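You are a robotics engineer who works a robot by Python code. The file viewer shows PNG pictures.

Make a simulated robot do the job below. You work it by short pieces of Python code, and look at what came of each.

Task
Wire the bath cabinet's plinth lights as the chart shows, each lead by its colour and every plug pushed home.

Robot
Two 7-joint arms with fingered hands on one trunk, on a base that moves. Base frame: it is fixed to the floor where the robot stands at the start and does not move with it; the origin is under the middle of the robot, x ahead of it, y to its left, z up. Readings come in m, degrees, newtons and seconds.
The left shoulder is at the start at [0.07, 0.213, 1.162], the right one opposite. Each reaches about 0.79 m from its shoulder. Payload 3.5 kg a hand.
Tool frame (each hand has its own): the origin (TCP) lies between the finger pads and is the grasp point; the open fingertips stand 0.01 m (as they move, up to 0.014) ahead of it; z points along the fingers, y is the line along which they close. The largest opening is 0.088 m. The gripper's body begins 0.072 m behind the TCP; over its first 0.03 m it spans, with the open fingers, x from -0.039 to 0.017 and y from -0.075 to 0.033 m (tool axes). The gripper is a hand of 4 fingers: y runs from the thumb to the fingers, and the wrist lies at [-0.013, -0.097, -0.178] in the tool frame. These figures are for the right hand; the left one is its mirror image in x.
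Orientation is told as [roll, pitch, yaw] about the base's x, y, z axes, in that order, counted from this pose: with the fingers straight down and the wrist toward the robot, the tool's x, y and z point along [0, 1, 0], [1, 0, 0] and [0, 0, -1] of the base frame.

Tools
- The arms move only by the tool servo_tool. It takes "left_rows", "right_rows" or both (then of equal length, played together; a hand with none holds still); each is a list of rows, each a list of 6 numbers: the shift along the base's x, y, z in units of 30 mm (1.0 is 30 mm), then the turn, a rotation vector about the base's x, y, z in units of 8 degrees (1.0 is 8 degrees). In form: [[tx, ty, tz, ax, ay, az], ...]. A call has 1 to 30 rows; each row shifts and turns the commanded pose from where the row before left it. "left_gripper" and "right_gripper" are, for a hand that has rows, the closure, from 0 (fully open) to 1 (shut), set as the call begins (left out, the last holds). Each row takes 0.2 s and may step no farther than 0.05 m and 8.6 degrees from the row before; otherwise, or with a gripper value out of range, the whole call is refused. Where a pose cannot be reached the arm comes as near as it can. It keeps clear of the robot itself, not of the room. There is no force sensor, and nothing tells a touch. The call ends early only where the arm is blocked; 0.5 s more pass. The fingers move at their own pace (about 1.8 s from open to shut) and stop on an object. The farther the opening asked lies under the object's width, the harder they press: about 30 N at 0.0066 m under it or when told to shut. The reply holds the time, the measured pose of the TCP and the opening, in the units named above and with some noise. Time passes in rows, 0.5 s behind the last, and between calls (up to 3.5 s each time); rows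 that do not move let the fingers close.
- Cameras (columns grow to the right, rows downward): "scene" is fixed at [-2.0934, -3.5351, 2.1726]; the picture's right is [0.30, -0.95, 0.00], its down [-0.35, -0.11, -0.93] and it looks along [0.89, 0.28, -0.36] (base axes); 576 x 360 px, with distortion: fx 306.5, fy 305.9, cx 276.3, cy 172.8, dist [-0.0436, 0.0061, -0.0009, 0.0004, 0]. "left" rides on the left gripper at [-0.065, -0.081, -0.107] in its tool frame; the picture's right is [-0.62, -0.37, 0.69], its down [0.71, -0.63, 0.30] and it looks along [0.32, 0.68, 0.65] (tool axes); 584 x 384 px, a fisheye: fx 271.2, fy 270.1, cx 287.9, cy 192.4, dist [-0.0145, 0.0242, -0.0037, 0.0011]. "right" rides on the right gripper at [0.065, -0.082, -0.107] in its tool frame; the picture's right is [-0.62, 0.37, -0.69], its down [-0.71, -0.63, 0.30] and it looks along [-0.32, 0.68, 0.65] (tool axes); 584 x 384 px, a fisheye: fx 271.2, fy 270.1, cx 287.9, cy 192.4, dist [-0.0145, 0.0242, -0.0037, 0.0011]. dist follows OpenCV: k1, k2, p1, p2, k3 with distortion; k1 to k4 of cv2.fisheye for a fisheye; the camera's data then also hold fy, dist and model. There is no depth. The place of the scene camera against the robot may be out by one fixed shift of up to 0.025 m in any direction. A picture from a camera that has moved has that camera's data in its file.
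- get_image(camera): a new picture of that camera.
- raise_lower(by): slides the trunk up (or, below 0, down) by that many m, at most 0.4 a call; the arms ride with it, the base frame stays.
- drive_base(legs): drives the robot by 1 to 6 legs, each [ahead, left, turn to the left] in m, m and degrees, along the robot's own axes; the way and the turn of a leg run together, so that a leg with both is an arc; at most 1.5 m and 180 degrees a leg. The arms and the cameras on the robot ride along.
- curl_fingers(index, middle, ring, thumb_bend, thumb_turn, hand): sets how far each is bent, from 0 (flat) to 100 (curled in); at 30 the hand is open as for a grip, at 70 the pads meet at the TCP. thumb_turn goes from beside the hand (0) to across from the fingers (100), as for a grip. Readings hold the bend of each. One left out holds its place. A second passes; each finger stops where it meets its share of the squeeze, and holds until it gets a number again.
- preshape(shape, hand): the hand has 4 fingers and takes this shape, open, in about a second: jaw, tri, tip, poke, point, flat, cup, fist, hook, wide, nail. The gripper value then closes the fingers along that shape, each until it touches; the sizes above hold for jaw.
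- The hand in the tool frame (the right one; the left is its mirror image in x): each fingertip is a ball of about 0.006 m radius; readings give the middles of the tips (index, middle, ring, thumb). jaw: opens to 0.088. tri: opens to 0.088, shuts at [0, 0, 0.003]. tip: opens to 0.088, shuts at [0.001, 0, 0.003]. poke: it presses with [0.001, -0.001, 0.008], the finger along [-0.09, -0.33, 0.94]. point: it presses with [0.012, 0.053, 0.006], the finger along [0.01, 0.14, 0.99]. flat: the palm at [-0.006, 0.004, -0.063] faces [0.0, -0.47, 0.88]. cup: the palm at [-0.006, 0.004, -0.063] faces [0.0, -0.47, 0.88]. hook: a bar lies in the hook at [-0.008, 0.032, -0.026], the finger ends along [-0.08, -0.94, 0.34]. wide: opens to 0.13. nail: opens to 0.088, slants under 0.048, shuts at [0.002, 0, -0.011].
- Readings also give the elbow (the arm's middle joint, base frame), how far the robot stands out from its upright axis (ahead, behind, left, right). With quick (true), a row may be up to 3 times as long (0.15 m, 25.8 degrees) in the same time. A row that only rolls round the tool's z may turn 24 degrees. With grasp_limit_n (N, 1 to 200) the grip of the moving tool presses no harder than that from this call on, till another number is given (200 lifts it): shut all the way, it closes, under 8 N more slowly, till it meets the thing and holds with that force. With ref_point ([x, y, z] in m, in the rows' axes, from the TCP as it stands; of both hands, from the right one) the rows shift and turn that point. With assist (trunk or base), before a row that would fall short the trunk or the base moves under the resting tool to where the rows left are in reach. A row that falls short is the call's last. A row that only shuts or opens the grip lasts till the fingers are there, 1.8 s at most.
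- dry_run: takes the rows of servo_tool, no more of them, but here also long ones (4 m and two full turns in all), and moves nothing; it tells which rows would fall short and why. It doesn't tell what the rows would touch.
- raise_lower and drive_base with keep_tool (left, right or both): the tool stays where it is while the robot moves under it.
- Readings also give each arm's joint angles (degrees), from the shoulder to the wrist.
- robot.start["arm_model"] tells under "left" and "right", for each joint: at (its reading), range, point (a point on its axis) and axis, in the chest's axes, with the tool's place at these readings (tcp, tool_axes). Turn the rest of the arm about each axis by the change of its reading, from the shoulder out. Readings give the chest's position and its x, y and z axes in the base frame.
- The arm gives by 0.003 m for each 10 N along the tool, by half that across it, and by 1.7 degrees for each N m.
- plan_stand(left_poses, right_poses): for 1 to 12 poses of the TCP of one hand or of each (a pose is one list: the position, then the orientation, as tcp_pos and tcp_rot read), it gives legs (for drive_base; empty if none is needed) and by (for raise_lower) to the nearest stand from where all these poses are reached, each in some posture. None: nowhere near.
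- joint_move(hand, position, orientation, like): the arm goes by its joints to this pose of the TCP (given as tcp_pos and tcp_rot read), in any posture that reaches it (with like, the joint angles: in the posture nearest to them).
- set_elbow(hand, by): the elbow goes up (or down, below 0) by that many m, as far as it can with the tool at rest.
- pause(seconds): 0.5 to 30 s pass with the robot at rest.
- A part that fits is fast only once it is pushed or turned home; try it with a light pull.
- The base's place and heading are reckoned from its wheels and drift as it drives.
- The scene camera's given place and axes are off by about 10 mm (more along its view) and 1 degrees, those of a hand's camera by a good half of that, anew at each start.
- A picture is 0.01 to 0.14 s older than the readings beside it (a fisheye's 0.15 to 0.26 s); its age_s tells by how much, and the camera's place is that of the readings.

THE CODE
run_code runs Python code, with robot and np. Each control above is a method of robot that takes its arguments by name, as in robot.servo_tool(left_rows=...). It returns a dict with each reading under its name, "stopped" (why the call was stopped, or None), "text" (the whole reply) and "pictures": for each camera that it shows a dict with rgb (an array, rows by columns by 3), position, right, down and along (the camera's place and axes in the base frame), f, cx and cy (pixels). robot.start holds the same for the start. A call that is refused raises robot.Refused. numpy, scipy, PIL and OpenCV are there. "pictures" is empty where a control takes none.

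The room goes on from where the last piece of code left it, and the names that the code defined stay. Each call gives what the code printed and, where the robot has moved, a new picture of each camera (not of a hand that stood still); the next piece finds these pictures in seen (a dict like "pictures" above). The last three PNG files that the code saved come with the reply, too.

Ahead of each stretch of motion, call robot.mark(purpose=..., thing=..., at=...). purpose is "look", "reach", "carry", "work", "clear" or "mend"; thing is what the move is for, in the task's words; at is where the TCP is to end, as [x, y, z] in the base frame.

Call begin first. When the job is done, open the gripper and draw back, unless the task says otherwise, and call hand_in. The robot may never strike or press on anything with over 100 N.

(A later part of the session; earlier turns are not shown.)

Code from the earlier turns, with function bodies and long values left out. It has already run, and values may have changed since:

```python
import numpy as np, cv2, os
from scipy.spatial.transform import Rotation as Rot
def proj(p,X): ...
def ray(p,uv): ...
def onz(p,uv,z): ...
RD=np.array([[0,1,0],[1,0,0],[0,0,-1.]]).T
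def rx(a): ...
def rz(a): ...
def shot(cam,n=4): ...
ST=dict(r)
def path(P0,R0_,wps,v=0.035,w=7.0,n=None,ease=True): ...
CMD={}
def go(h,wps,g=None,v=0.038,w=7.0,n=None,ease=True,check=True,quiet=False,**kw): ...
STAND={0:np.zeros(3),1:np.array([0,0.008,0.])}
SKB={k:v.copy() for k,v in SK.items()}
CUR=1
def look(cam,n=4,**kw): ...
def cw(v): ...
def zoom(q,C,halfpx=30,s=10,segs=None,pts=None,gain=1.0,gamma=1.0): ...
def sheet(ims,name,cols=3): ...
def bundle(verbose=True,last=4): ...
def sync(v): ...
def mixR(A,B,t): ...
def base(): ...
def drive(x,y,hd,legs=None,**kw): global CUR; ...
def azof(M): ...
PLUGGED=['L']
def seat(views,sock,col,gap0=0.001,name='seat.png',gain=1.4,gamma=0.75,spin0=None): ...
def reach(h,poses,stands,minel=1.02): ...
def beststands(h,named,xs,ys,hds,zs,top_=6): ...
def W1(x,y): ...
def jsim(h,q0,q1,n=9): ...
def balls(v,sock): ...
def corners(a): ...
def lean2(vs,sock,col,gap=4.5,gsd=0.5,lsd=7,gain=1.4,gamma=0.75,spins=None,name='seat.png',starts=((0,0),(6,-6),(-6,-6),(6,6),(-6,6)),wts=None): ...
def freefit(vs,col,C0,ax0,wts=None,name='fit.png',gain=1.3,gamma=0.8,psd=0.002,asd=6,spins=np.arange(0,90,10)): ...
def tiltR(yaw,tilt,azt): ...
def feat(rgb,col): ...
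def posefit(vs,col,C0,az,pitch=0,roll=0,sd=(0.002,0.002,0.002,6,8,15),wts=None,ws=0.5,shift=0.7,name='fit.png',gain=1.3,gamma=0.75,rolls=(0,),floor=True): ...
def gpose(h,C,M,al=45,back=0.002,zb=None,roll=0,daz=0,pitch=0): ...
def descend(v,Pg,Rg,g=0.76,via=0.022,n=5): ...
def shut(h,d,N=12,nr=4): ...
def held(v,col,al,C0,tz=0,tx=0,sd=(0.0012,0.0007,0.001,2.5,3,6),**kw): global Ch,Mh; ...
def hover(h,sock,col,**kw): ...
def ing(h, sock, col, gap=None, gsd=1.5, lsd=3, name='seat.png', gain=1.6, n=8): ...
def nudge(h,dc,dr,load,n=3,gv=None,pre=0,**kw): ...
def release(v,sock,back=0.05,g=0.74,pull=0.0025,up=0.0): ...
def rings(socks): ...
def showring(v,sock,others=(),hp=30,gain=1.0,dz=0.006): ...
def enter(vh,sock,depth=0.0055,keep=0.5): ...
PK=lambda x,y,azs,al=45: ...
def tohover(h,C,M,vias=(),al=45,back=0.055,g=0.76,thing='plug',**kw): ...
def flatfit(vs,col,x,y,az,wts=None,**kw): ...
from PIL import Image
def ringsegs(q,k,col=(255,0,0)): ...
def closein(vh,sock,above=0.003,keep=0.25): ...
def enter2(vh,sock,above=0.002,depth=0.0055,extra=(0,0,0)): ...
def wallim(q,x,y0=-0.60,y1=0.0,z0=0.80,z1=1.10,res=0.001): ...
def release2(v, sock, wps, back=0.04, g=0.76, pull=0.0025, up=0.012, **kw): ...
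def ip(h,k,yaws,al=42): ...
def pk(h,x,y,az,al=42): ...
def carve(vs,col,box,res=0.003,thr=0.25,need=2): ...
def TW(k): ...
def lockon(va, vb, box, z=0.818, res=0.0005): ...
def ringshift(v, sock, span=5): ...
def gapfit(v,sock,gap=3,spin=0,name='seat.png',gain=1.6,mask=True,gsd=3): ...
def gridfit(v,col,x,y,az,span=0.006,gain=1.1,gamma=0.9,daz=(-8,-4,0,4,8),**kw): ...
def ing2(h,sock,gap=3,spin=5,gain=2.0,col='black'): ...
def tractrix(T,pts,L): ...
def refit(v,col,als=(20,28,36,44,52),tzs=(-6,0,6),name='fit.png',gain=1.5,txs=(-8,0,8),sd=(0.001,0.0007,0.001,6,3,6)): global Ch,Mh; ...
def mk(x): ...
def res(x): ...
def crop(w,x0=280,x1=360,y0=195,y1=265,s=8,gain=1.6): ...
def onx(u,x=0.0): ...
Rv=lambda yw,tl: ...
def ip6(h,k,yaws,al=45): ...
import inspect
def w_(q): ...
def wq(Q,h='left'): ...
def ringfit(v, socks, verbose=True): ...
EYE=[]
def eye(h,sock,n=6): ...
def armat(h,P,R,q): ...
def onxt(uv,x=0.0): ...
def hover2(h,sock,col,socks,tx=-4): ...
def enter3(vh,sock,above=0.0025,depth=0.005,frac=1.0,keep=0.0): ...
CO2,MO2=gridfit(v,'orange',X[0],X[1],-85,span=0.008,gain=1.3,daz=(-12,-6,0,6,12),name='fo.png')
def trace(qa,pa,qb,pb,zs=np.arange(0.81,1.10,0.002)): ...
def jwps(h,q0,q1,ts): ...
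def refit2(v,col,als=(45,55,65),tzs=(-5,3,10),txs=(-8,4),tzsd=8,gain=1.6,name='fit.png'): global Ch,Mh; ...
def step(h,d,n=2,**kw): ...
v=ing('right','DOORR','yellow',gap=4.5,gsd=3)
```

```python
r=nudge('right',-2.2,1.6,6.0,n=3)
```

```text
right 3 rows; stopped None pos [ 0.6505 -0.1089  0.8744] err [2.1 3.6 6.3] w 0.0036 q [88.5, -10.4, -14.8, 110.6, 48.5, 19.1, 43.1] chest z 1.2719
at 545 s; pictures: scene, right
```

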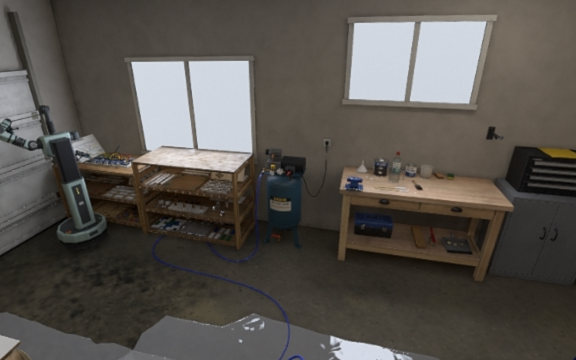

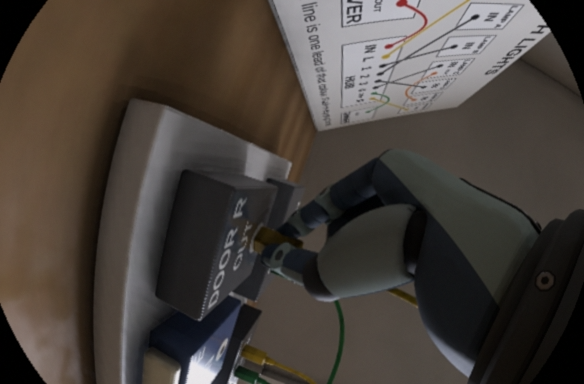

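```python
v=ing('right','DOORR','yellow',gap=2,gsd=3)
```

```text
right 0 []
ringfit [-0.   0.2 -0. ] [ 0.11  0.03 -0.02] camera at [ 0.5106 -0.0722  0.8927]
uhz: index [ 7.8  1.3 13.1] thumb [-7.1  3.  14.4] mid [ 0.3  2.2 13.8] | tool [1.3 9.1 3.4] [ 1.1 -5.7  1. ] | hand-cmd xyz [2.7 3.9 6. ]
tip - socket (mm) [ -1.4  -0.6 -11.6] axis [-0.014  0.053 -0.999]
GAP 1.1 lean across (toward index) -0.1 along ray 1.9 spin -22 | hand offset across/along mm -0.9 -1.2
at 545 s; pictures: seat.png
```

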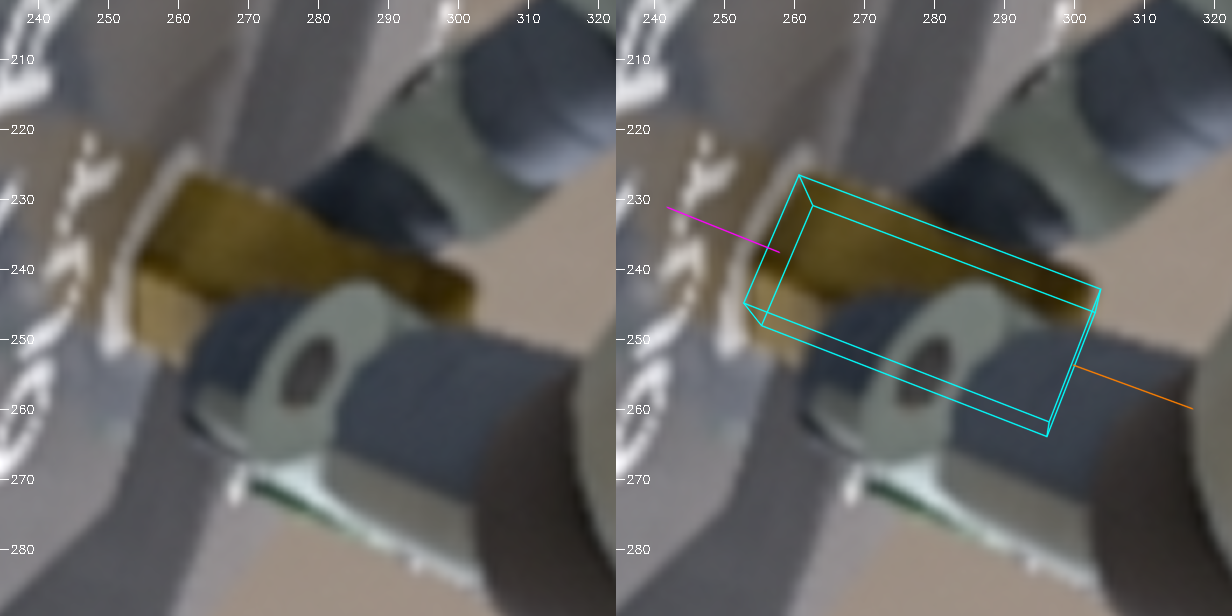

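```python
r=nudge('right',0.0,0.5,2.2,n=1)
```

```text
right 1 rows; stopped None pos [ 0.6495 -0.1099  0.8722] err [1.5 2.9 6.3] w 0.0036 q [88.0, -10.4, -14.8, 110.1, 48.8, 18.9, 43.2] chest z 1.2708
at 546 s; pictures: scene
```

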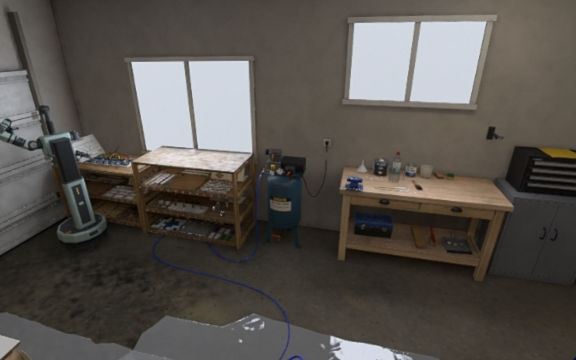

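```python
v0=v; v=ing('right','DOORR','yellow',gap=1,gsd=3); a=gapfit(v,'DOORR',gap=1,spin=0,name=None); sheet([crop(v0,235,315,205,275,8,2.0),crop(v,235,315,205,275,8,2.0)],'t.png')
```

```text
right 0 []
ringfit [0.7 0.6 0. ] [0.1  0.02 0.01] camera at [ 0.5103 -0.0722  0.8914]
uhz: index [ 8.3  0.  13.7] thumb [-6.6  3.  14.7] mid [ 0.9  1.5 14.2] | tool [-0.4  9.7  3.9] [ 0.4 -5.2  0.7] | hand-cmd xyz [3.  4.4 7.7]
tip - socket (mm) [ -1.3  -0.4 -12. ] axis [-0.008  0.054 -0.999]
GAP 0.8 lean across (toward index) -0.7 along ray 2.9 spin -17 | hand offset across/along mm -0.8 -1.2
ring shift [-0.2  0.1] score 0.29 | GAP 0.6 lean across 0.7 along -0.1 spin -2
at 546 s; pictures: seat.png, t.png
```

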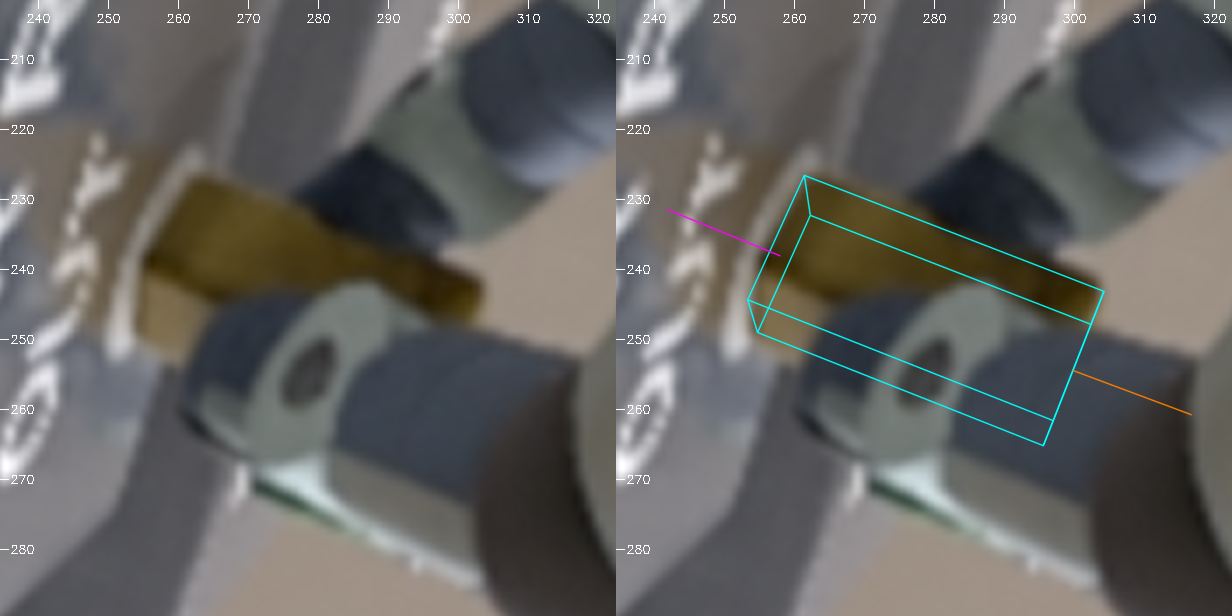

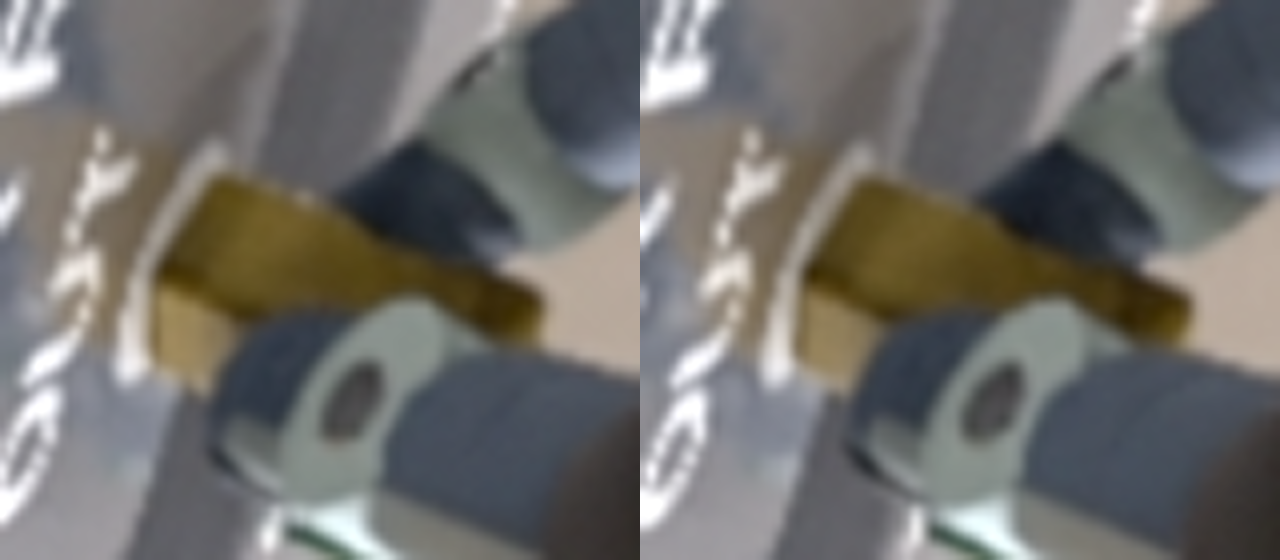

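```python
EYE[:]=[]
r=release2(v,'DOORR',[((0.575,-0.02,1.0),rz(15)@rx(-38)@RD)],back=0.045,up=0.014,pull=0.002,n=8)
```

```text
right 2 rows; stopped None pos [ 0.6512 -0.1086  0.8743] err mm [ 0.3 -0.2 -1.3] rot err [-0.2  0.2 -0.1] w 0.0035 q [89.4, -10.1, -14.9, 110.9, 47.5, 19.1, 42.0] chest z 1.2706
right 10 rows; stopped None pos [ 0.5737 -0.0202  1.0003] err [-1.3 -0.2  0.3] w 0.0233 q [122.1, -9.0, 1.6, 109.8, 48.8, -19.9, 38.3] chest z 1.2736
at 550 s; pictures: scene, right
```

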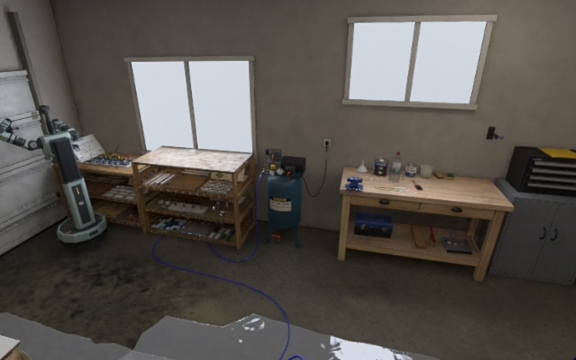

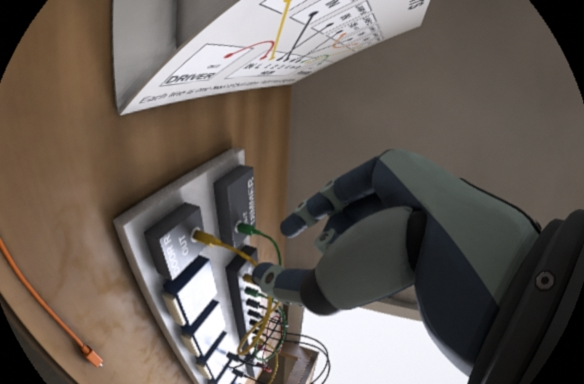

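```python
v=look('right',8,skip=PLUGGED); bundle(last=1); seat([v],'DOORR','yellow'); vO=v
Image.fromarray(cv2.resize(np.clip(v['rgb']*1.3,0,255).astype(np.uint8),None,fx=2,fy=2,interpolation=cv2.INTER_CUBIC)).save('r.png')
p=shot('scene',16); Image.fromarray(zoom(p,(102,150),24,20,gain=1.3)).save('s.png')
```

```text
right 0 []
('left', [-4.1, 3.7, 0.6], [-0.22, -0.25, 0.22]) ('right', [1.1, -0.2, 3.5], [0.64, -0.57, -0.21]) sd [[0.2, 0.2, 0.3], [0.2, 0.2, 0.2]]
stand 12 [ -3.32 -23.81  -3.07] z 0.8581
  right 12 4 rms 0.06 max 0.12 [-0.4 -0.2 -1. ] [0.1  0.02 0.15]
DOORR gap mm -0.3 lean -0.9 -0.1 spin 39
at 550 s; pictures: seat.png, r.png, s.png
```

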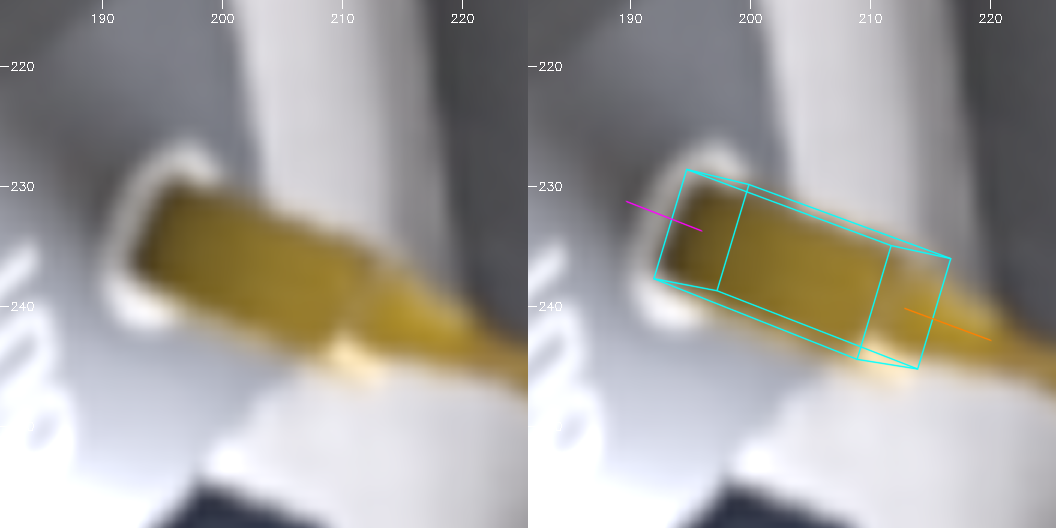

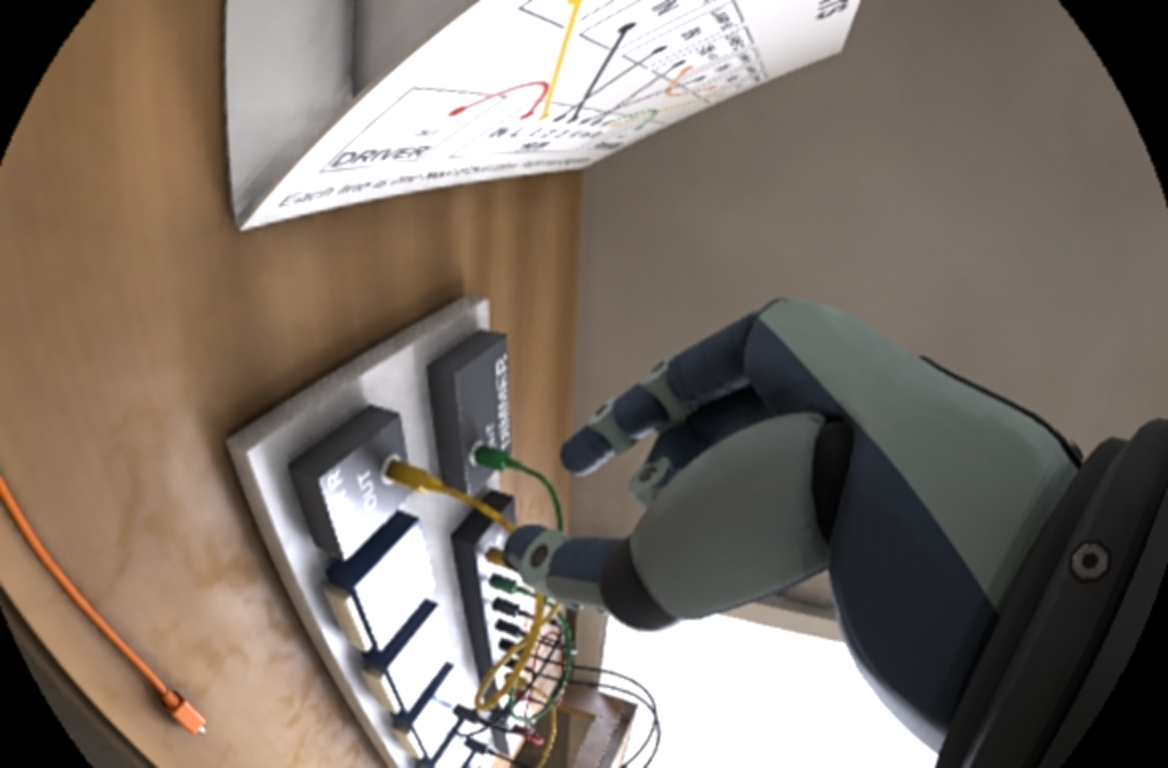

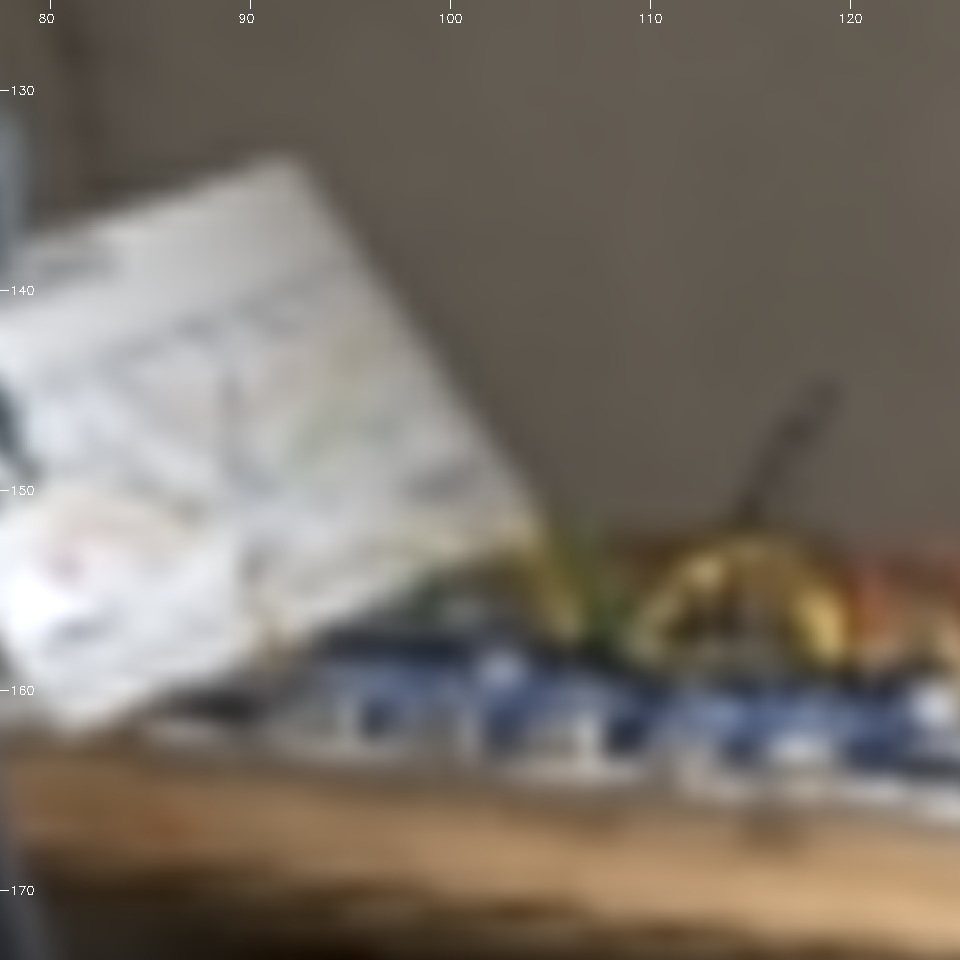

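```python
q=cw(vO); Image.fromarray(zoom(q,(250,305),75,7,gain=1.1,segs=rings(['E','D','COUT']))).save('t.png'); print(q['position'])
```

```text
[0.468  0.0705 1.0442]
at 550 s; pictures: t.png
```

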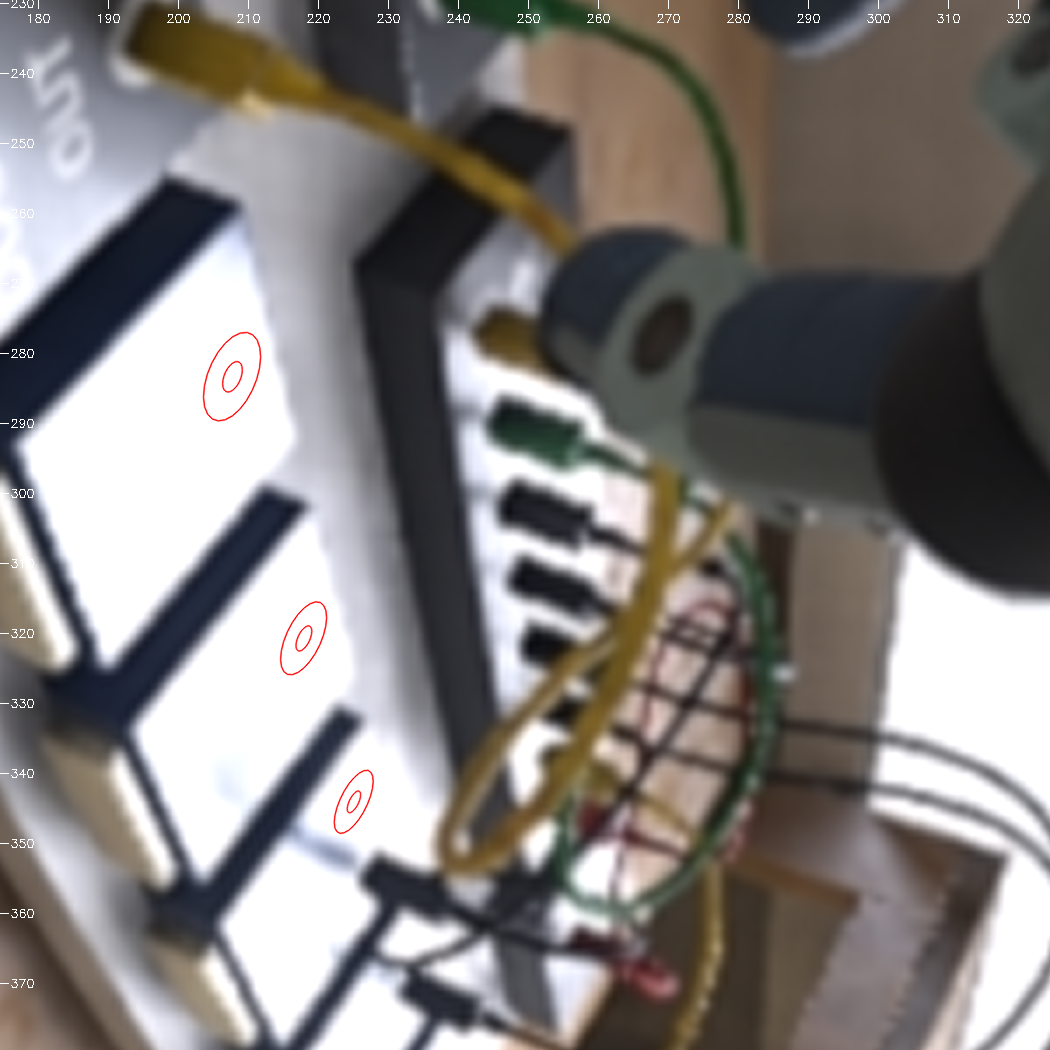

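```python
X=onz(cw(vO),(92,357),0.818); C,M=gridfit(vO,'orange',X[0],X[1],-85,span=0.006,gain=1.3); print(CO2,azof(MO2))
b=base(); st=[(b[0],b[1],b[2],1.271)]; q0=np.array(ST['right_joint angles'])
for daz in (0,-6):
    Pg,Rg=gpose('right',CO2,MO2,42,daz=daz); sc,Q=reach('right',[(Pg,Rg)],st); print(daz,np.round(sc),np.round(Q)); armat('right',Pg,Rg,[85,30,0,92,-10,-50,-150])
for k,yaws in (('COUT',(40,50,60)),('E',(55,65,75))):
    for y in yaws:
        (P_,R_),=ip('right',k,[y],40); print(k,y,end=' '); armat('right',P_,R_,[100,30,-10,115,40,40,20])
for y in (-0.16,-0.19,-0.22,-0.25):
    d=ray(cw(vO),(240,353)); o=cw(vO)['position']; d2=ray(cw(vO),(261,360)); print(y,np.round(o+d*(y-o[1])/d[1],3),np.round(o+d2*(y-o[1])/d2[1],3))
```

```text
orange centre [ 0.4805 -0.1853  0.8181] az -90.6 pitch 2.9 roll -1.9 shifts [] costs [(-239.9, -2)]
[ 0.4842 -0.1854  0.8182] -85.06723255605606
0 [[46.]] [[[  88.   23.   -3.   87.   -8.  -56. -118.]]]
q [  88.   26.    3.   86.    3.  -56. -125.] e 0.0000 elbow [ 0.55 -0.08  1.24] j5 [ 0.57 -0.05  1.02] wrist [ 0.57 -0.04  0.94] j7 [ 0.54 -0.08  0.91]
-6 [[51.]] [[[  88.   28.   -1.   86.   -9.  -56. -116.]]]
q [  88.   31.    5.   85.    2.  -56. -122.] e 0.0000 elbow [ 0.56 -0.09  1.24] j5 [ 0.58 -0.06  1.02] wrist [ 0.58 -0.05  0.94] j7 [ 0.55 -0.08  0.91]
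COUT 40 q [ 56.  12. -14. 122.  81.  50.  88.] e 0.0000 elbow [ 0.48 -0.1   1.09] j5 [ 0.44 -0.29  0.98] wrist [ 0.51 -0.33  1.  ] j7 [ 0.55 -0.33  0.97]
COUT 50 q [ 75.  78.  18. 123.  59.  98. -13.] e 0.0000 elbow [ 0.63 -0.32  1.23] j5 [ 0.53 -0.3   1.03] wrist [ 0.5  -0.35  1.  ] j7 [ 0.55 -0.35  0.97]
COUT 60 q [ 74.  64.   3. 122.  50. 104.  -6.] e 0.0000 elbow [ 0.63 -0.26  1.21] j5 [ 0.52 -0.32  1.02] wrist [ 0.5  -0.38  1.  ] j7 [ 0.55 -0.37  0.97]
E 55 q [ 77.   9.  -4. 120.  81.  49.  57.] e 0.0000 elbow [ 0.47 -0.04  1.18] j5 [ 0.43 -0.16  1.  ] wrist [ 0.5 -0.2  1. ] j7 [ 0.54 -0.19  0.97]
E 65 q [ 65.  -5. -20. 121.  81.  51.  76.] e 0.0000 elbow [ 0.4  -0.04  1.13] j5 [ 0.43 -0.21  0.99] wrist [ 0.5  -0.23  1.  ] j7 [ 0.54 -0.21  0.97]
E 75 q [ 83.  57.  18. 123.  67.  97. -15.] e 0.0000 elbow [ 0.62 -0.21  1.23] j5 [ 0.51 -0.19  1.04] wrist [ 0.51 -0.26  1.  ] j7 [ 0.55 -0.23  0.97]
-0.16 [ 0.57  -0.16   0.962] [ 0.572 -0.16   0.983]
-0.19 [ 0.583 -0.19   0.952] [ 0.585 -0.19   0.975]
-0.22 [ 0.596 -0.22   0.941] [ 0.599 -0.22   0.967]
-0.25 [ 0.609 -0.25   0.93 ] [ 0.612 -0.25   0.959]
at 550 s; pictures: fit.png
```

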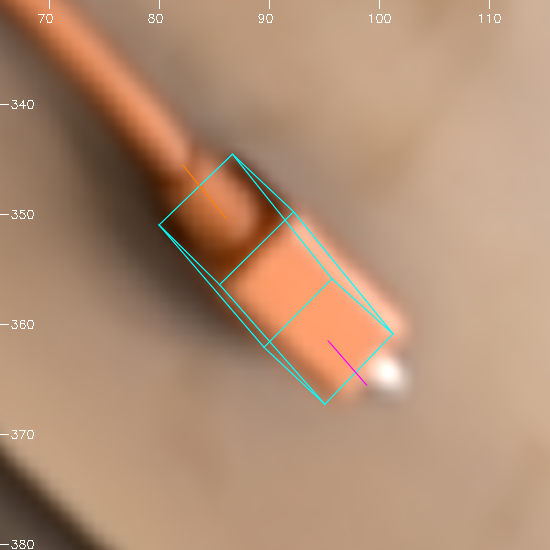

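```python
named=dict(OR=[gpose('right',CO2,MO2,42)],COUT=ip('right','COUT',[40,50],40),OL=pk('right',0.52,-0.04,113),E=ip('right','E',[60,70],40))
beststands('right',named,[0.117],[-0.291],[72.7],[1.271],1)
beststands('right',named,[0.03,0.07,0.11],[-0.50,-0.44,-0.38,-0.32],[73,90],[1.271],8)
def drylong(h,P0,R0_,wps):
    rows=[]
    for P_,R_ in wps:
        n=max(1,int(np.ceil(np.degrees(Rot.from_matrix(R_@R0_.T).magnitude())/40))); rows+=path(P0,R0_,[(P_,R_)],n=n,ease=False); P0,R0_=np.array(P_),R_
    t=robot.dry_run(**{h+'_rows':rows})['text'].split('\n')[0]; print(len(rows),t); return t
Pg,Rg=gpose('right',CO2,MO2,42); Ph=Pg-Rg[:,2]*0.03+[0,0,0.028]; q1=armat('right',Ph,Rg,[95,25,0,95,-5,-55,-122]); jsim('right',q0,q1,7)
```

```text
['OR', 'COUT', 'OL', 'E']
(0.117, -0.291, 72.7, 1.271) [46, 20, 24, 20] [0, 0, 0, 1]
['OR', 'COUT', 'OL', 'E']
(0.03, -0.38, 90, 1.271) [41, 34, 36, 35] [0, 1, 0, 0]
(0.03, -0.32, 90, 1.271) [44, 36, 37, 34] [0, 1, 0, 1]
(0.03, -0.32, 73, 1.271) [42, 32, 44, 34] [0, 0, 0, 0]
(0.07, -0.44, 90, 1.271) [37, 28, 45, 35] [0, 0, 0, 0]
(0.07, -0.38, 90, 1.271) [48, 27, 32, 30] [0, 1, 0, 0]
(0.07, -0.32, 90, 1.271) [46, 29, 31, 27] [0, 0, 0, 1]
(0.07, -0.38, 73, 1.271) [38, 27, 44, 32] [0, 0, 0, 0]
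(0.03, -0.38, 73, 1.271) [27, 33, 50, 39] [0, 0, 0, 0]
q [  98.   24.   -2.   93.   -2.  -58. -120.] e 0.0000 elbow [ 0.54 -0.07  1.28] j5 [ 0.57 -0.03  1.07] wrist [ 0.57 -0.02  0.99] j7 [ 0.54 -0.06  0.96]
  tcp [ 0.577 -0.025  1.003] rpy [-38.   0.  15.] wrist [0.46 0.05 1.15] j5 [0.4  0.04 1.19] elbow [ 0.38 -0.03  1.41]
  tcp [ 0.55  -0.061  0.965] rpy [-48.  28.  23.] wrist [0.48 0.04 1.12] j5 [0.43 0.04 1.18] elbow [ 0.41 -0.02  1.39]
  tcp [ 0.526 -0.091  0.941] rpy [-47.  56.  38.] wrist [0.49 0.04 1.09] j5 [0.45 0.04 1.16] elbow [ 0.44 -0.03  1.37]
  tcp [ 0.509 -0.115  0.922] rpy [  6.  73. 102.] wrist [0.51 0.03 1.07] j5 [0.48 0.03 1.13] elbow [ 0.46 -0.03  1.35]
  tcp [ 0.498 -0.134  0.905] rpy [ 53.  54. 160.] wrist [0.53 0.01 1.04] j5 [0.51 0.01 1.11] elbow [ 0.49 -0.04  1.33]
  tcp [ 0.49  -0.149  0.887] rpy [ 53.  26. 175.] wrist [ 0.55 -0.    1.02] j5 [ 0.54 -0.01  1.09] elbow [ 0.52 -0.05  1.31]
  tcp [ 0.481 -0.161  0.87 ] rpy [  42.    0. -175.] wrist [ 0.57 -0.02  0.99] j5 [ 0.57 -0.03  1.07] elbow [ 0.54 -0.07  1.28]
at 550 s; pictures: none, as the robot has not moved
```

```python
P0,R0_=CMD['right']; ts=[0.2,0.4,0.6,0.8]
wpk=[(P_,mixR(R_,mixR(R0_,Rg,t),0.25)) for (P_,R_),t in zip(jwps('right',q0,q1,ts),ts)]+[(Ph,Rg)]
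(Pc,Rc),=ip('right','COUT',[38],40); qc=armat('right',Pc+[0,0,0.03],Rc,[85,60,5,120,55,80,0]); qg=armat('right',Pg,Rg,q1); jsim('right',qg,qc,6)
ts=[0.06,0.33,0.62,0.9]; Rs=[mixR(R_,mixR(Rg,Rc,t),0.6) for (P_,R_),t in zip(jwps('right',qg,qc,ts),ts)]
wc=list(zip([(0.487,-0.19,0.855),(0.51,-0.26,0.90),(0.56,-0.33,0.92),(0.635,-0.355,0.92)],Rs))+[(Pc,Rc)]
drylong('right',P0,R0_,wpk+[(Pg,Rg)]+wc)
(Po,Ro),=pk('right',0.52,-0.04,113); (Pe,Re),=ip('right','E',[60],40)
drylong('right',P0,R0_,wpk+[(Pg,Rg)]+wc+[(Pc-Rc[:,2]*0.05,Rc),((0.54,-0.2,0.92),mixR(Rc,Ro,0.5)),(Po,Ro),((0.53,-0.08,0.9),mixR(Ro,Re,0.5)),((0.58,-0.16,0.9),Re),(Pe,Re)])
```

```text
q [106. 111.  21. 129.  80.  96. -31.] e 0.0000 elbow [ 0.58 -0.46  1.22] j5 [ 0.55 -0.29  1.08] wrist [ 0.51 -0.32  1.03] j7 [ 0.55 -0.33  1.  ]
q [  88.   25.   -1.   86.   -4.  -56. -121.] e 0.0000 elbow [ 0.54 -0.07  1.24] j5 [ 0.57 -0.05  1.02] wrist [ 0.57 -0.04  0.94] j7 [ 0.54 -0.08  0.91]
  tcp [ 0.483 -0.181  0.82 ] rpy [  42.    0. -175.] wrist [ 0.57 -0.04  0.94] j5 [ 0.57 -0.05  1.02] elbow [ 0.54 -0.07  1.24]
  tcp [ 0.545 -0.226  0.792] rpy [ 36.  33. 154.] wrist [ 0.6  -0.12  0.96] j5 [ 0.6  -0.11  1.03] elbow [ 0.6  -0.14  1.25]
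  tcp [ 0.596 -0.287  0.793] rpy [  7.  54. 108.] wrist [ 0.6  -0.2   0.97] j5 [ 0.61 -0.17  1.04] elbow [ 0.63 -0.22  1.26]
  tcp [ 0.629 -0.343  0.816] rpy [-34.  48.  58.] wrist [ 0.58 -0.25  0.99] j5 [ 0.6  -0.22  1.05] elbow [ 0.64 -0.3   1.26]
  tcp [ 0.65  -0.37   0.855] rpy [-49.  26.  40.] wrist [ 0.54 -0.29  1.01] j5 [ 0.58 -0.26  1.07] elbow [ 0.62 -0.38  1.24]
  tcp [ 0.662 -0.362  0.906] rpy [-50.  -0.  38.] wrist [ 0.51 -0.32  1.03] j5 [ 0.55 -0.29  1.08] elbow [ 0.58 -0.46  1.22]
14 right hand would fall short: row 11, 12 (row 11: joint 4 at its end (1 is at the shoulder); short by 0.013 m and 8.0 degrees; another posture of the arm reaches the last pose; with assist the robot looks for a place from which the rows are in reach)
24 right hand would fall short: row 11, 12, 17, 18 (row 11: joint 4 at its end (1 is at the shoulder); short by 0.013 m and 8.0 degrees; another posture of the arm reaches the last pose; with assist the robot looks for a place from which the rows are in reach)
at 550 s; pictures: scene
```

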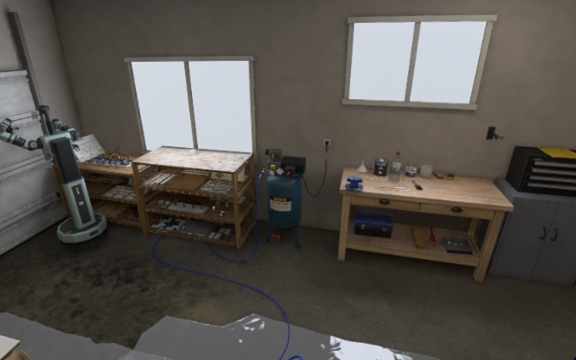

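```python
robot.mark(purpose='reach',thing='orange lead',at=[0.487,-0.06,1.0])
r=drive(0.03,-0.335,72.7)
```

```text
stopped None
left_tcp_pos [-0.0779, 0.1543, 1.2988]
left_tcp_rot [-0.3, -0.3, 51.5]
right_tcp_pos [0.4839, -0.0642, 1.0013]
right_tcp_rot [-38.0, 0.2, 15.0]
robot x, y, heading [0.0281, -0.3345, 72.6]
chest position [0.026, -0.3307, 1.2734]
at 552 s; pictures: scene, right, left
```

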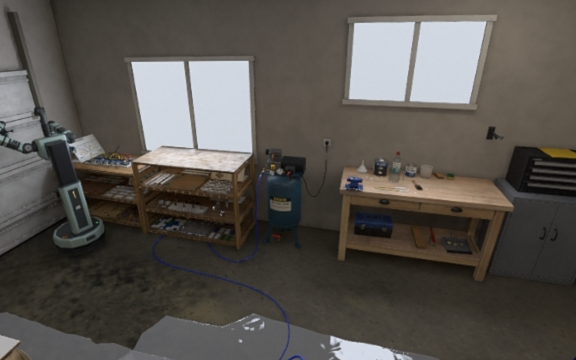

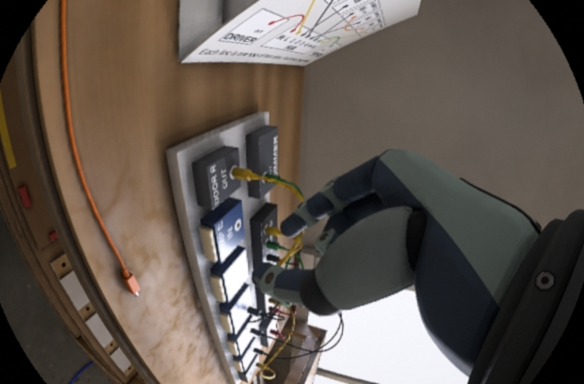

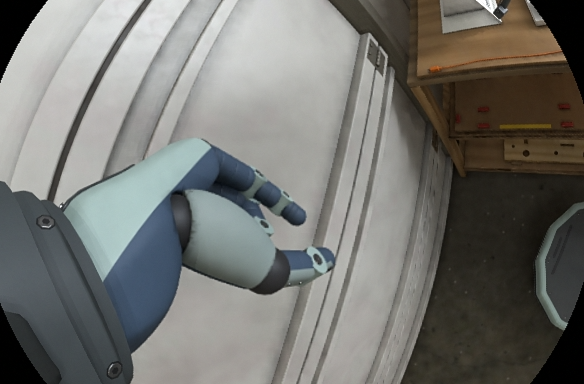

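```python
v=look('right',8,skip=PLUGGED); lockon(vO,v,(0.46,0.60,-0.28,0.02)); vO2=v
q=cw(v); Image.fromarray(zoom(q,(230,280),100,5,gain=1.1,segs=rings(['E','D','COUT','DOORR','DIMMER','R','DIM']))).save('t.png')
```

```text
right 1 ['E']
locked [4.1 2.8 1.5] corr 0.38 [  0.8 -21.   -2.6]
at 552 s; pictures: t.png
```

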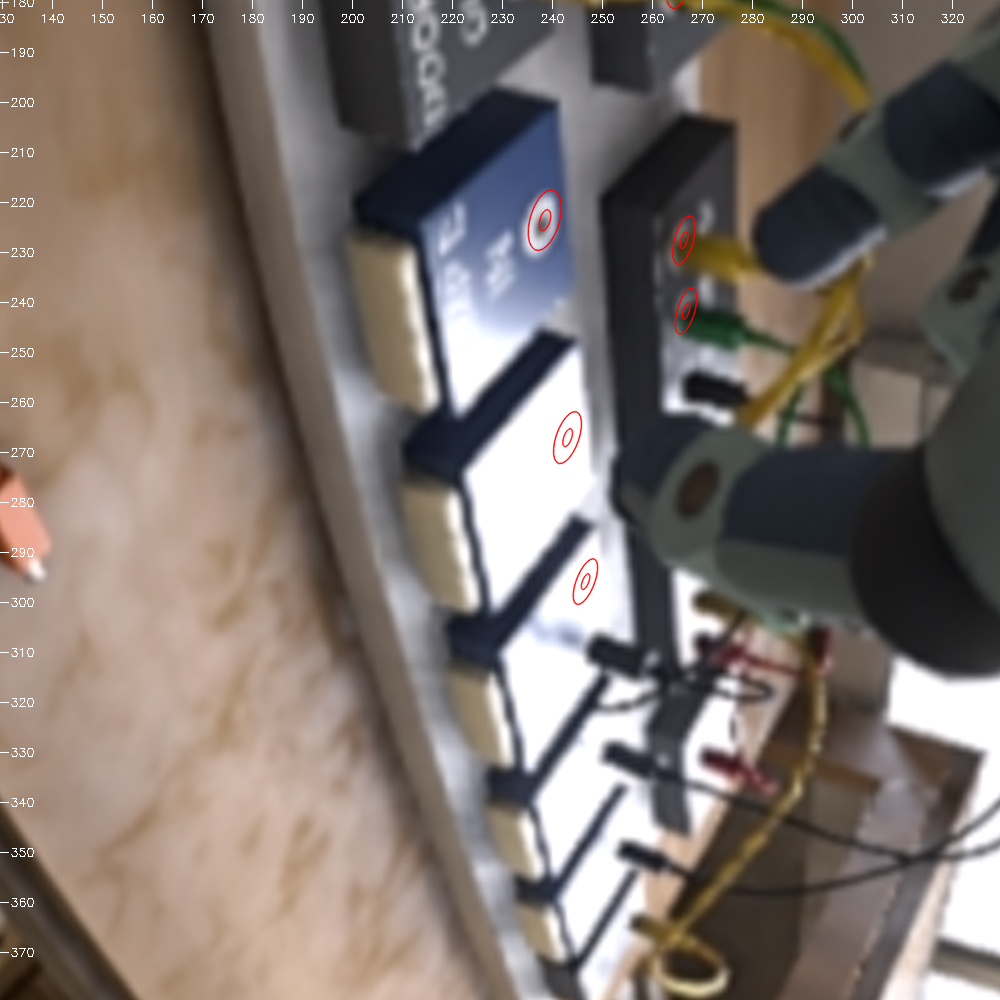

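```python
STPRIOR={CUR:(STAND[12].copy(),np.array([0.004,0.004,0.003]))}
src=inspect.getsource(bundle).replace("out.append(np.array([T[s] for s in ss]).ravel()/0.1)","out.append(np.array([(T[s]-STPRIOR[s][0])/STPRIOR[s][1] if s in STPRIOR else T[s]/0.1 for s in ss]).ravel())")
BUNDLE_SRC=src; exec(src,globals())
STAND[CUR]=STAND[12].copy(); bundle(last=1)
q=cw(v); pts=[]
for uv in ((240,353),(261,360)):
    d=ray(cw(vO),uv); o=cw(vO)['position']
    for y in (-0.16,-0.2,-0.24,-0.28,-0.32): X=o+d*(y-o[1])/d[1]; pts.append(X); print(np.round(X,3),np.round(proj(q,X)))
Image.fromarray(zoom(q,(275,250),80,6,gain=1.1,segs=rings(['E','D','COUT','DOORR','DIMMER','R','DIM']),pts=pts)).save('t.png')
X=onz(q,(132,283),0.818); C,M=gridfit(v,'orange',X[0],X[1],-85,span=0.006,gain=1.2)
```

```text
('left', [-4.1, 3.7, 0.6], [-0.22, -0.25, 0.22]) ('right', [1.1, -0.2, 3.5], [0.64, -0.57, -0.21]) sd [[0.2, 0.2, 0.3], [0.2, 0.2, 0.2]]
stand 13 [ -3.25 -22.24  -3.07] z 0.8581
  right 13 1 rms 0.0 max 0.0 [-0.  -0.   0.1] [-0.01 -0.   -0.  ]
[ 0.57  -0.16   0.962] [278. 265.]
[ 0.588 -0.2    0.948] [273. 277.]
[ 0.606 -0.24   0.933] [268. 287.]
[ 0.623 -0.28   0.919] [265. 294.]
[ 0.641 -0.32   0.905] [263. 300.]
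[ 0.572 -0.16   0.983] [298. 269.]
[ 0.59  -0.2    0.972] [292. 282.]
[ 0.608 -0.24   0.961] [289. 292.]
[ 0.626 -0.28   0.951] [285. 299.]
[ 0.644 -0.32   0.94 ] [283. 305.]
orange centre [ 0.4836 -0.184   0.8179] az -84.5 pitch 1.9 roll 1.9 shifts [] costs [(-217.6, 2)]
at 552 s; pictures: t.png, fit.png
```

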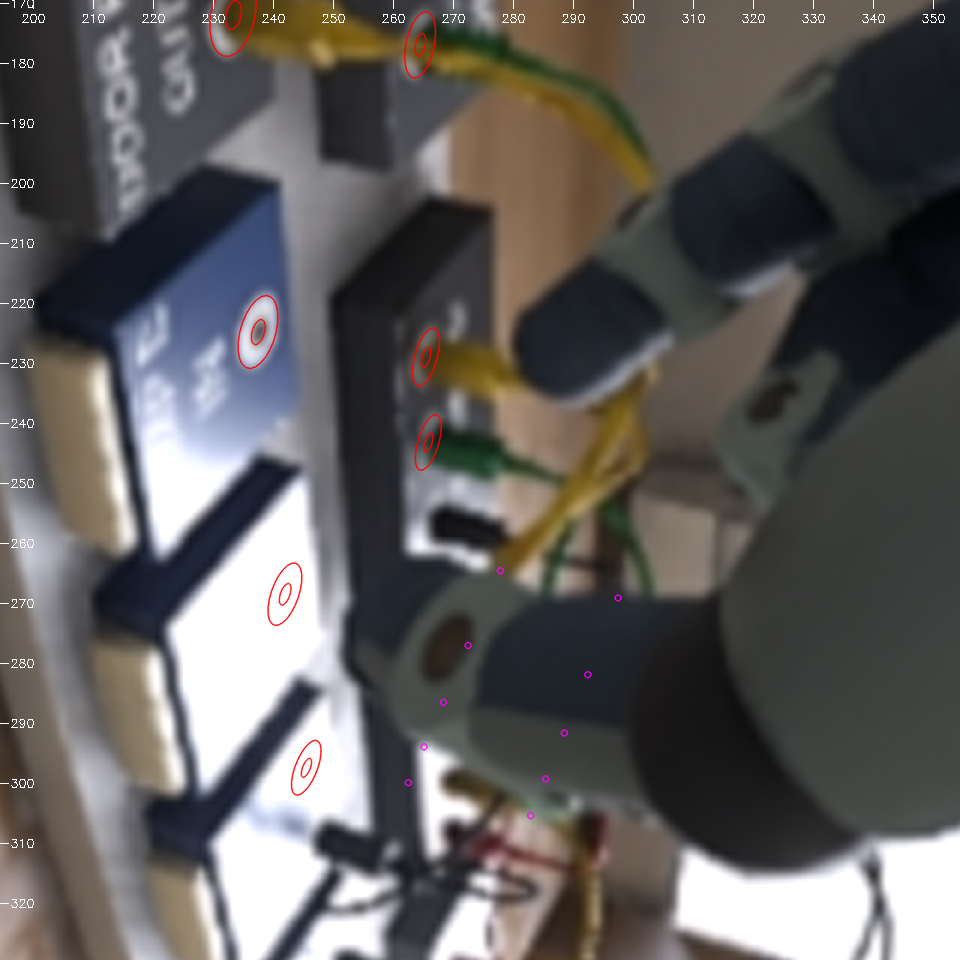

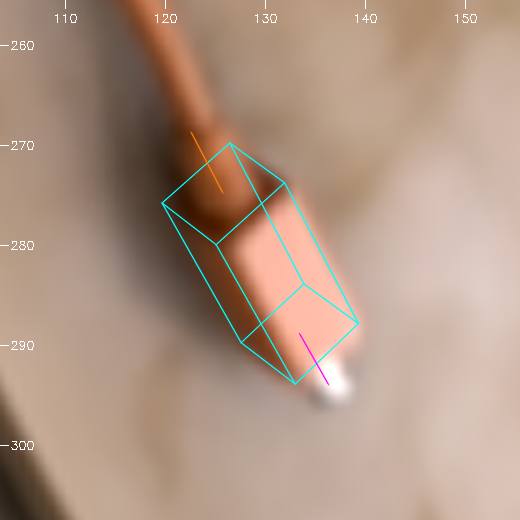

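```python
sync(v); P0,R0_=CMD['right']; q0=np.array(ST['right_joint angles'])
Pg,Rg=gpose('right',C,M,42); Ph=Pg-Rg[:,2]*0.03+[0,0,0.028]; q1=armat('right',Ph,Rg,[95,25,0,85,-5,-55,-122]); jsim('right',q0,q1,6)
ts=[0.2,0.4,0.6,0.8]; wpk=[(P_,mixR(R_,mixR(R0_,Rg,t),0.25)) for (P_,R_),t in zip(jwps('right',q0,q1,ts),ts)]+[(Ph,Rg)]
(Pc,Rc),=ip('right','COUT',[52],40); qc=armat('right',Pc+[0,0,0.03],Rc,[85,50,5,110,55,70,0]); qg=armat('right',Pg,Rg,q1)
ts=[0.06,0.4,0.8,1.0]; Rs=[mixR(R_,mixR(Rg,Rc,t),0.6) for (P_,R_),t in zip(jwps('right',qg,qc,ts),ts)]
wc=list(zip([(0.487,-0.19,0.855),(0.51,-0.28,0.895),(0.565,-0.36,0.908),(0.635,-0.365,0.906)],Rs))+[(Pc,Rc)]
(Po,Ro),=pk('right',0.52,-0.04,113); (Pe,Re),=ip('right','E',[60],40)
drylong('right',P0,R0_,wpk+[(Pg,Rg)]+wc+[(Pc-Rc[:,2]*0.05,Rc),((0.54,-0.2,0.92),mixR(Rc,Ro,0.5)),(Po,Ro),((0.53,-0.08,0.9),mixR(Ro,Re,0.5)),((0.58,-0.16,0.9),Re),(Pe,Re)])
```

```text
q [  91.   26.   -3.   68.   -4.  -77. -123.] e 0.0000 elbow [ 0.46 -0.12  1.25] j5 [ 0.55 -0.04  1.06] wrist [ 0.57 -0.02  0.99] j7 [ 0.53 -0.06  0.96]
  tcp [ 0.489 -0.068  1.003] rpy [-38.   0.  15.] wrist [0.37 0.   1.15] j5 [0.31 0.   1.19] elbow [ 0.29 -0.07  1.4 ]
  tcp [ 0.456 -0.093  0.955] rpy [-48.  34.  24.] wrist [0.4  0.02 1.12] j5 [0.35 0.01 1.17] elbow [ 0.33 -0.07  1.38]
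  tcp [ 0.438 -0.11   0.928] rpy [-32.  66.  54.] wrist [0.43 0.02 1.08] j5 [0.4  0.02 1.14] elbow [ 0.37 -0.07  1.35]
  tcp [ 0.44  -0.124  0.908] rpy [ 45.  62. 144.] wrist [0.47 0.02 1.05] j5 [0.44 0.01 1.11] elbow [ 0.4  -0.08  1.31]
  tcp [ 0.457 -0.139  0.888] rpy [ 54.  30. 170.] wrist [0.52 0.   1.02] j5 [ 0.5  -0.01  1.09] elbow [ 0.43 -0.1   1.28]
  tcp [ 0.481 -0.16   0.87 ] rpy [  42.    0. -175.] wrist [ 0.57 -0.02  0.99] j5 [ 0.55 -0.04  1.06] elbow [ 0.46 -0.12  1.25]
q [ 88.  36. -24. 118.  40.  75.  13.] e 0.0000 elbow [ 0.5  -0.17  1.24] j5 [ 0.49 -0.29  1.05] wrist [ 0.5  -0.36  1.03] j7 [ 0.55 -0.35  1.  ]
q [  81.   27.    0.   59.   -5.  -76. -123.] e 0.0000 elbow [ 0.46 -0.13  1.2 ] j5 [ 0.55 -0.06  1.01] wrist [ 0.57 -0.04  0.94] j7 [ 0.54 -0.08  0.91]
23 right hand would fall short: row 22, 23 (row 22: joint 1 at its end (1 is at the shoulder); short by 0.03 m and 16.0 degrees; another posture of the arm reaches the last pose; with assist the robot looks for a place from which the rows are in reach)
at 552 s; pictures: scene
```

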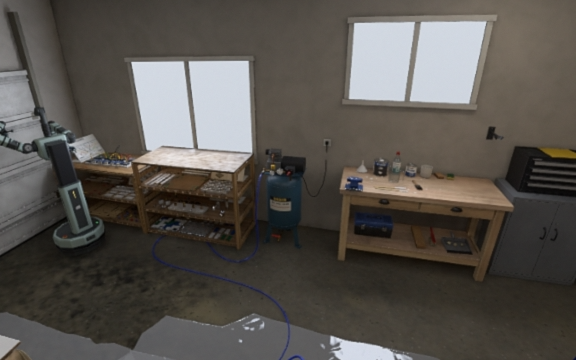

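```python
robot.mark(purpose='reach',thing='orange lead, plug for LAMP C OUT',at=list(map(float,Pg)))
r=go('right',wpk,g=0.76,v=0.04,w=8.1); print(ST['right_elbow'])
```

```text
right 24 rows; stopped None pos [ 0.4798 -0.1591  0.8689] err mm [-0.9  0.6 -1.3] rot err [-0.2 -0.2  0.2] w 0.0233 q [90.5, 25.3, -11.2, 66.9, -27.7, -76.0, -105.4] chest z 1.2724
[0.455, -0.1185, 1.2459]
at 558 s; pictures: scene, right, left
```

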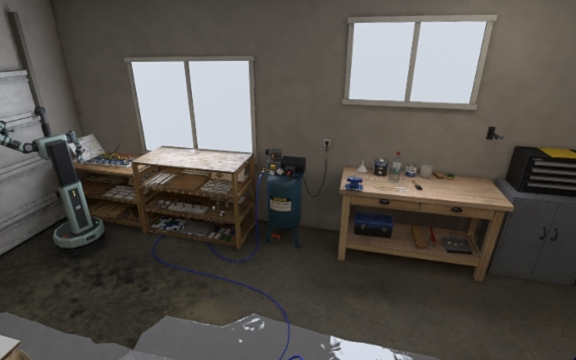

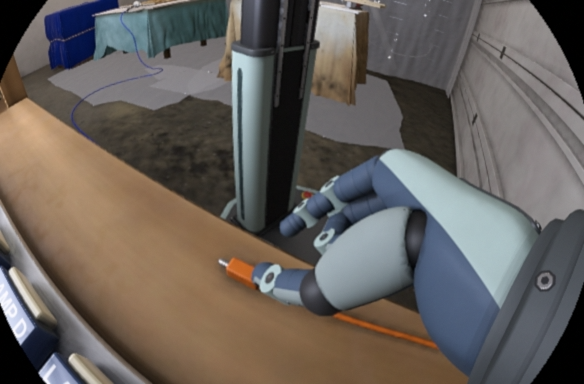

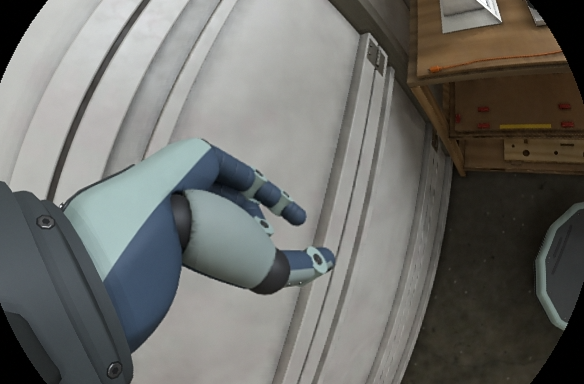

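```python
v=look('right',8,skip=list(SKB)); C,M=gridfit(v,'orange',C[0],C[1],-85,span=0.007,gain=1.1,daz=(-6,-3,0,3,6))
```

```text
right 0 []
orange centre [ 0.4818 -0.1832  0.8181] az -86.4 pitch -1.2 roll 1.5 shifts [] costs [(-234.5, 2)]
at 558 s; pictures: fit.png
```

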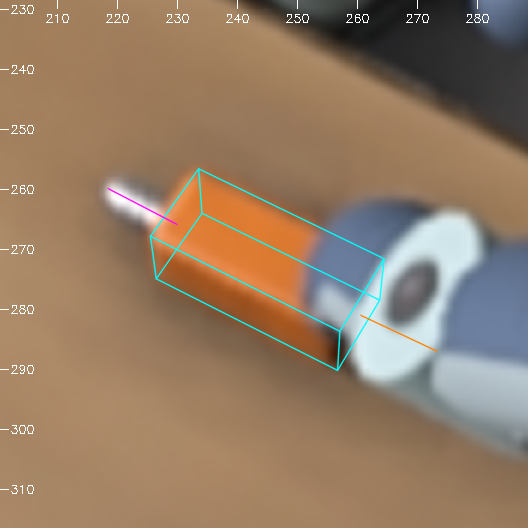

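```python
Pg,Rg=gpose('right',C,M,42,0.002,zb=0.8180); r=descend(v,Pg,Rg,n=4)
```

```text
right 4 rows; stopped None pos [ 0.4807 -0.179   0.8214] err mm [-0.2 -0.2  1.5] rot err [-0.3 -0.1 -0. ] w 0.0235 q [79.8, 28.2, -5.8, 58.1, -27.0, -75.5, -105.7] chest z 1.2731
at 559 s; pictures: scene, right
```

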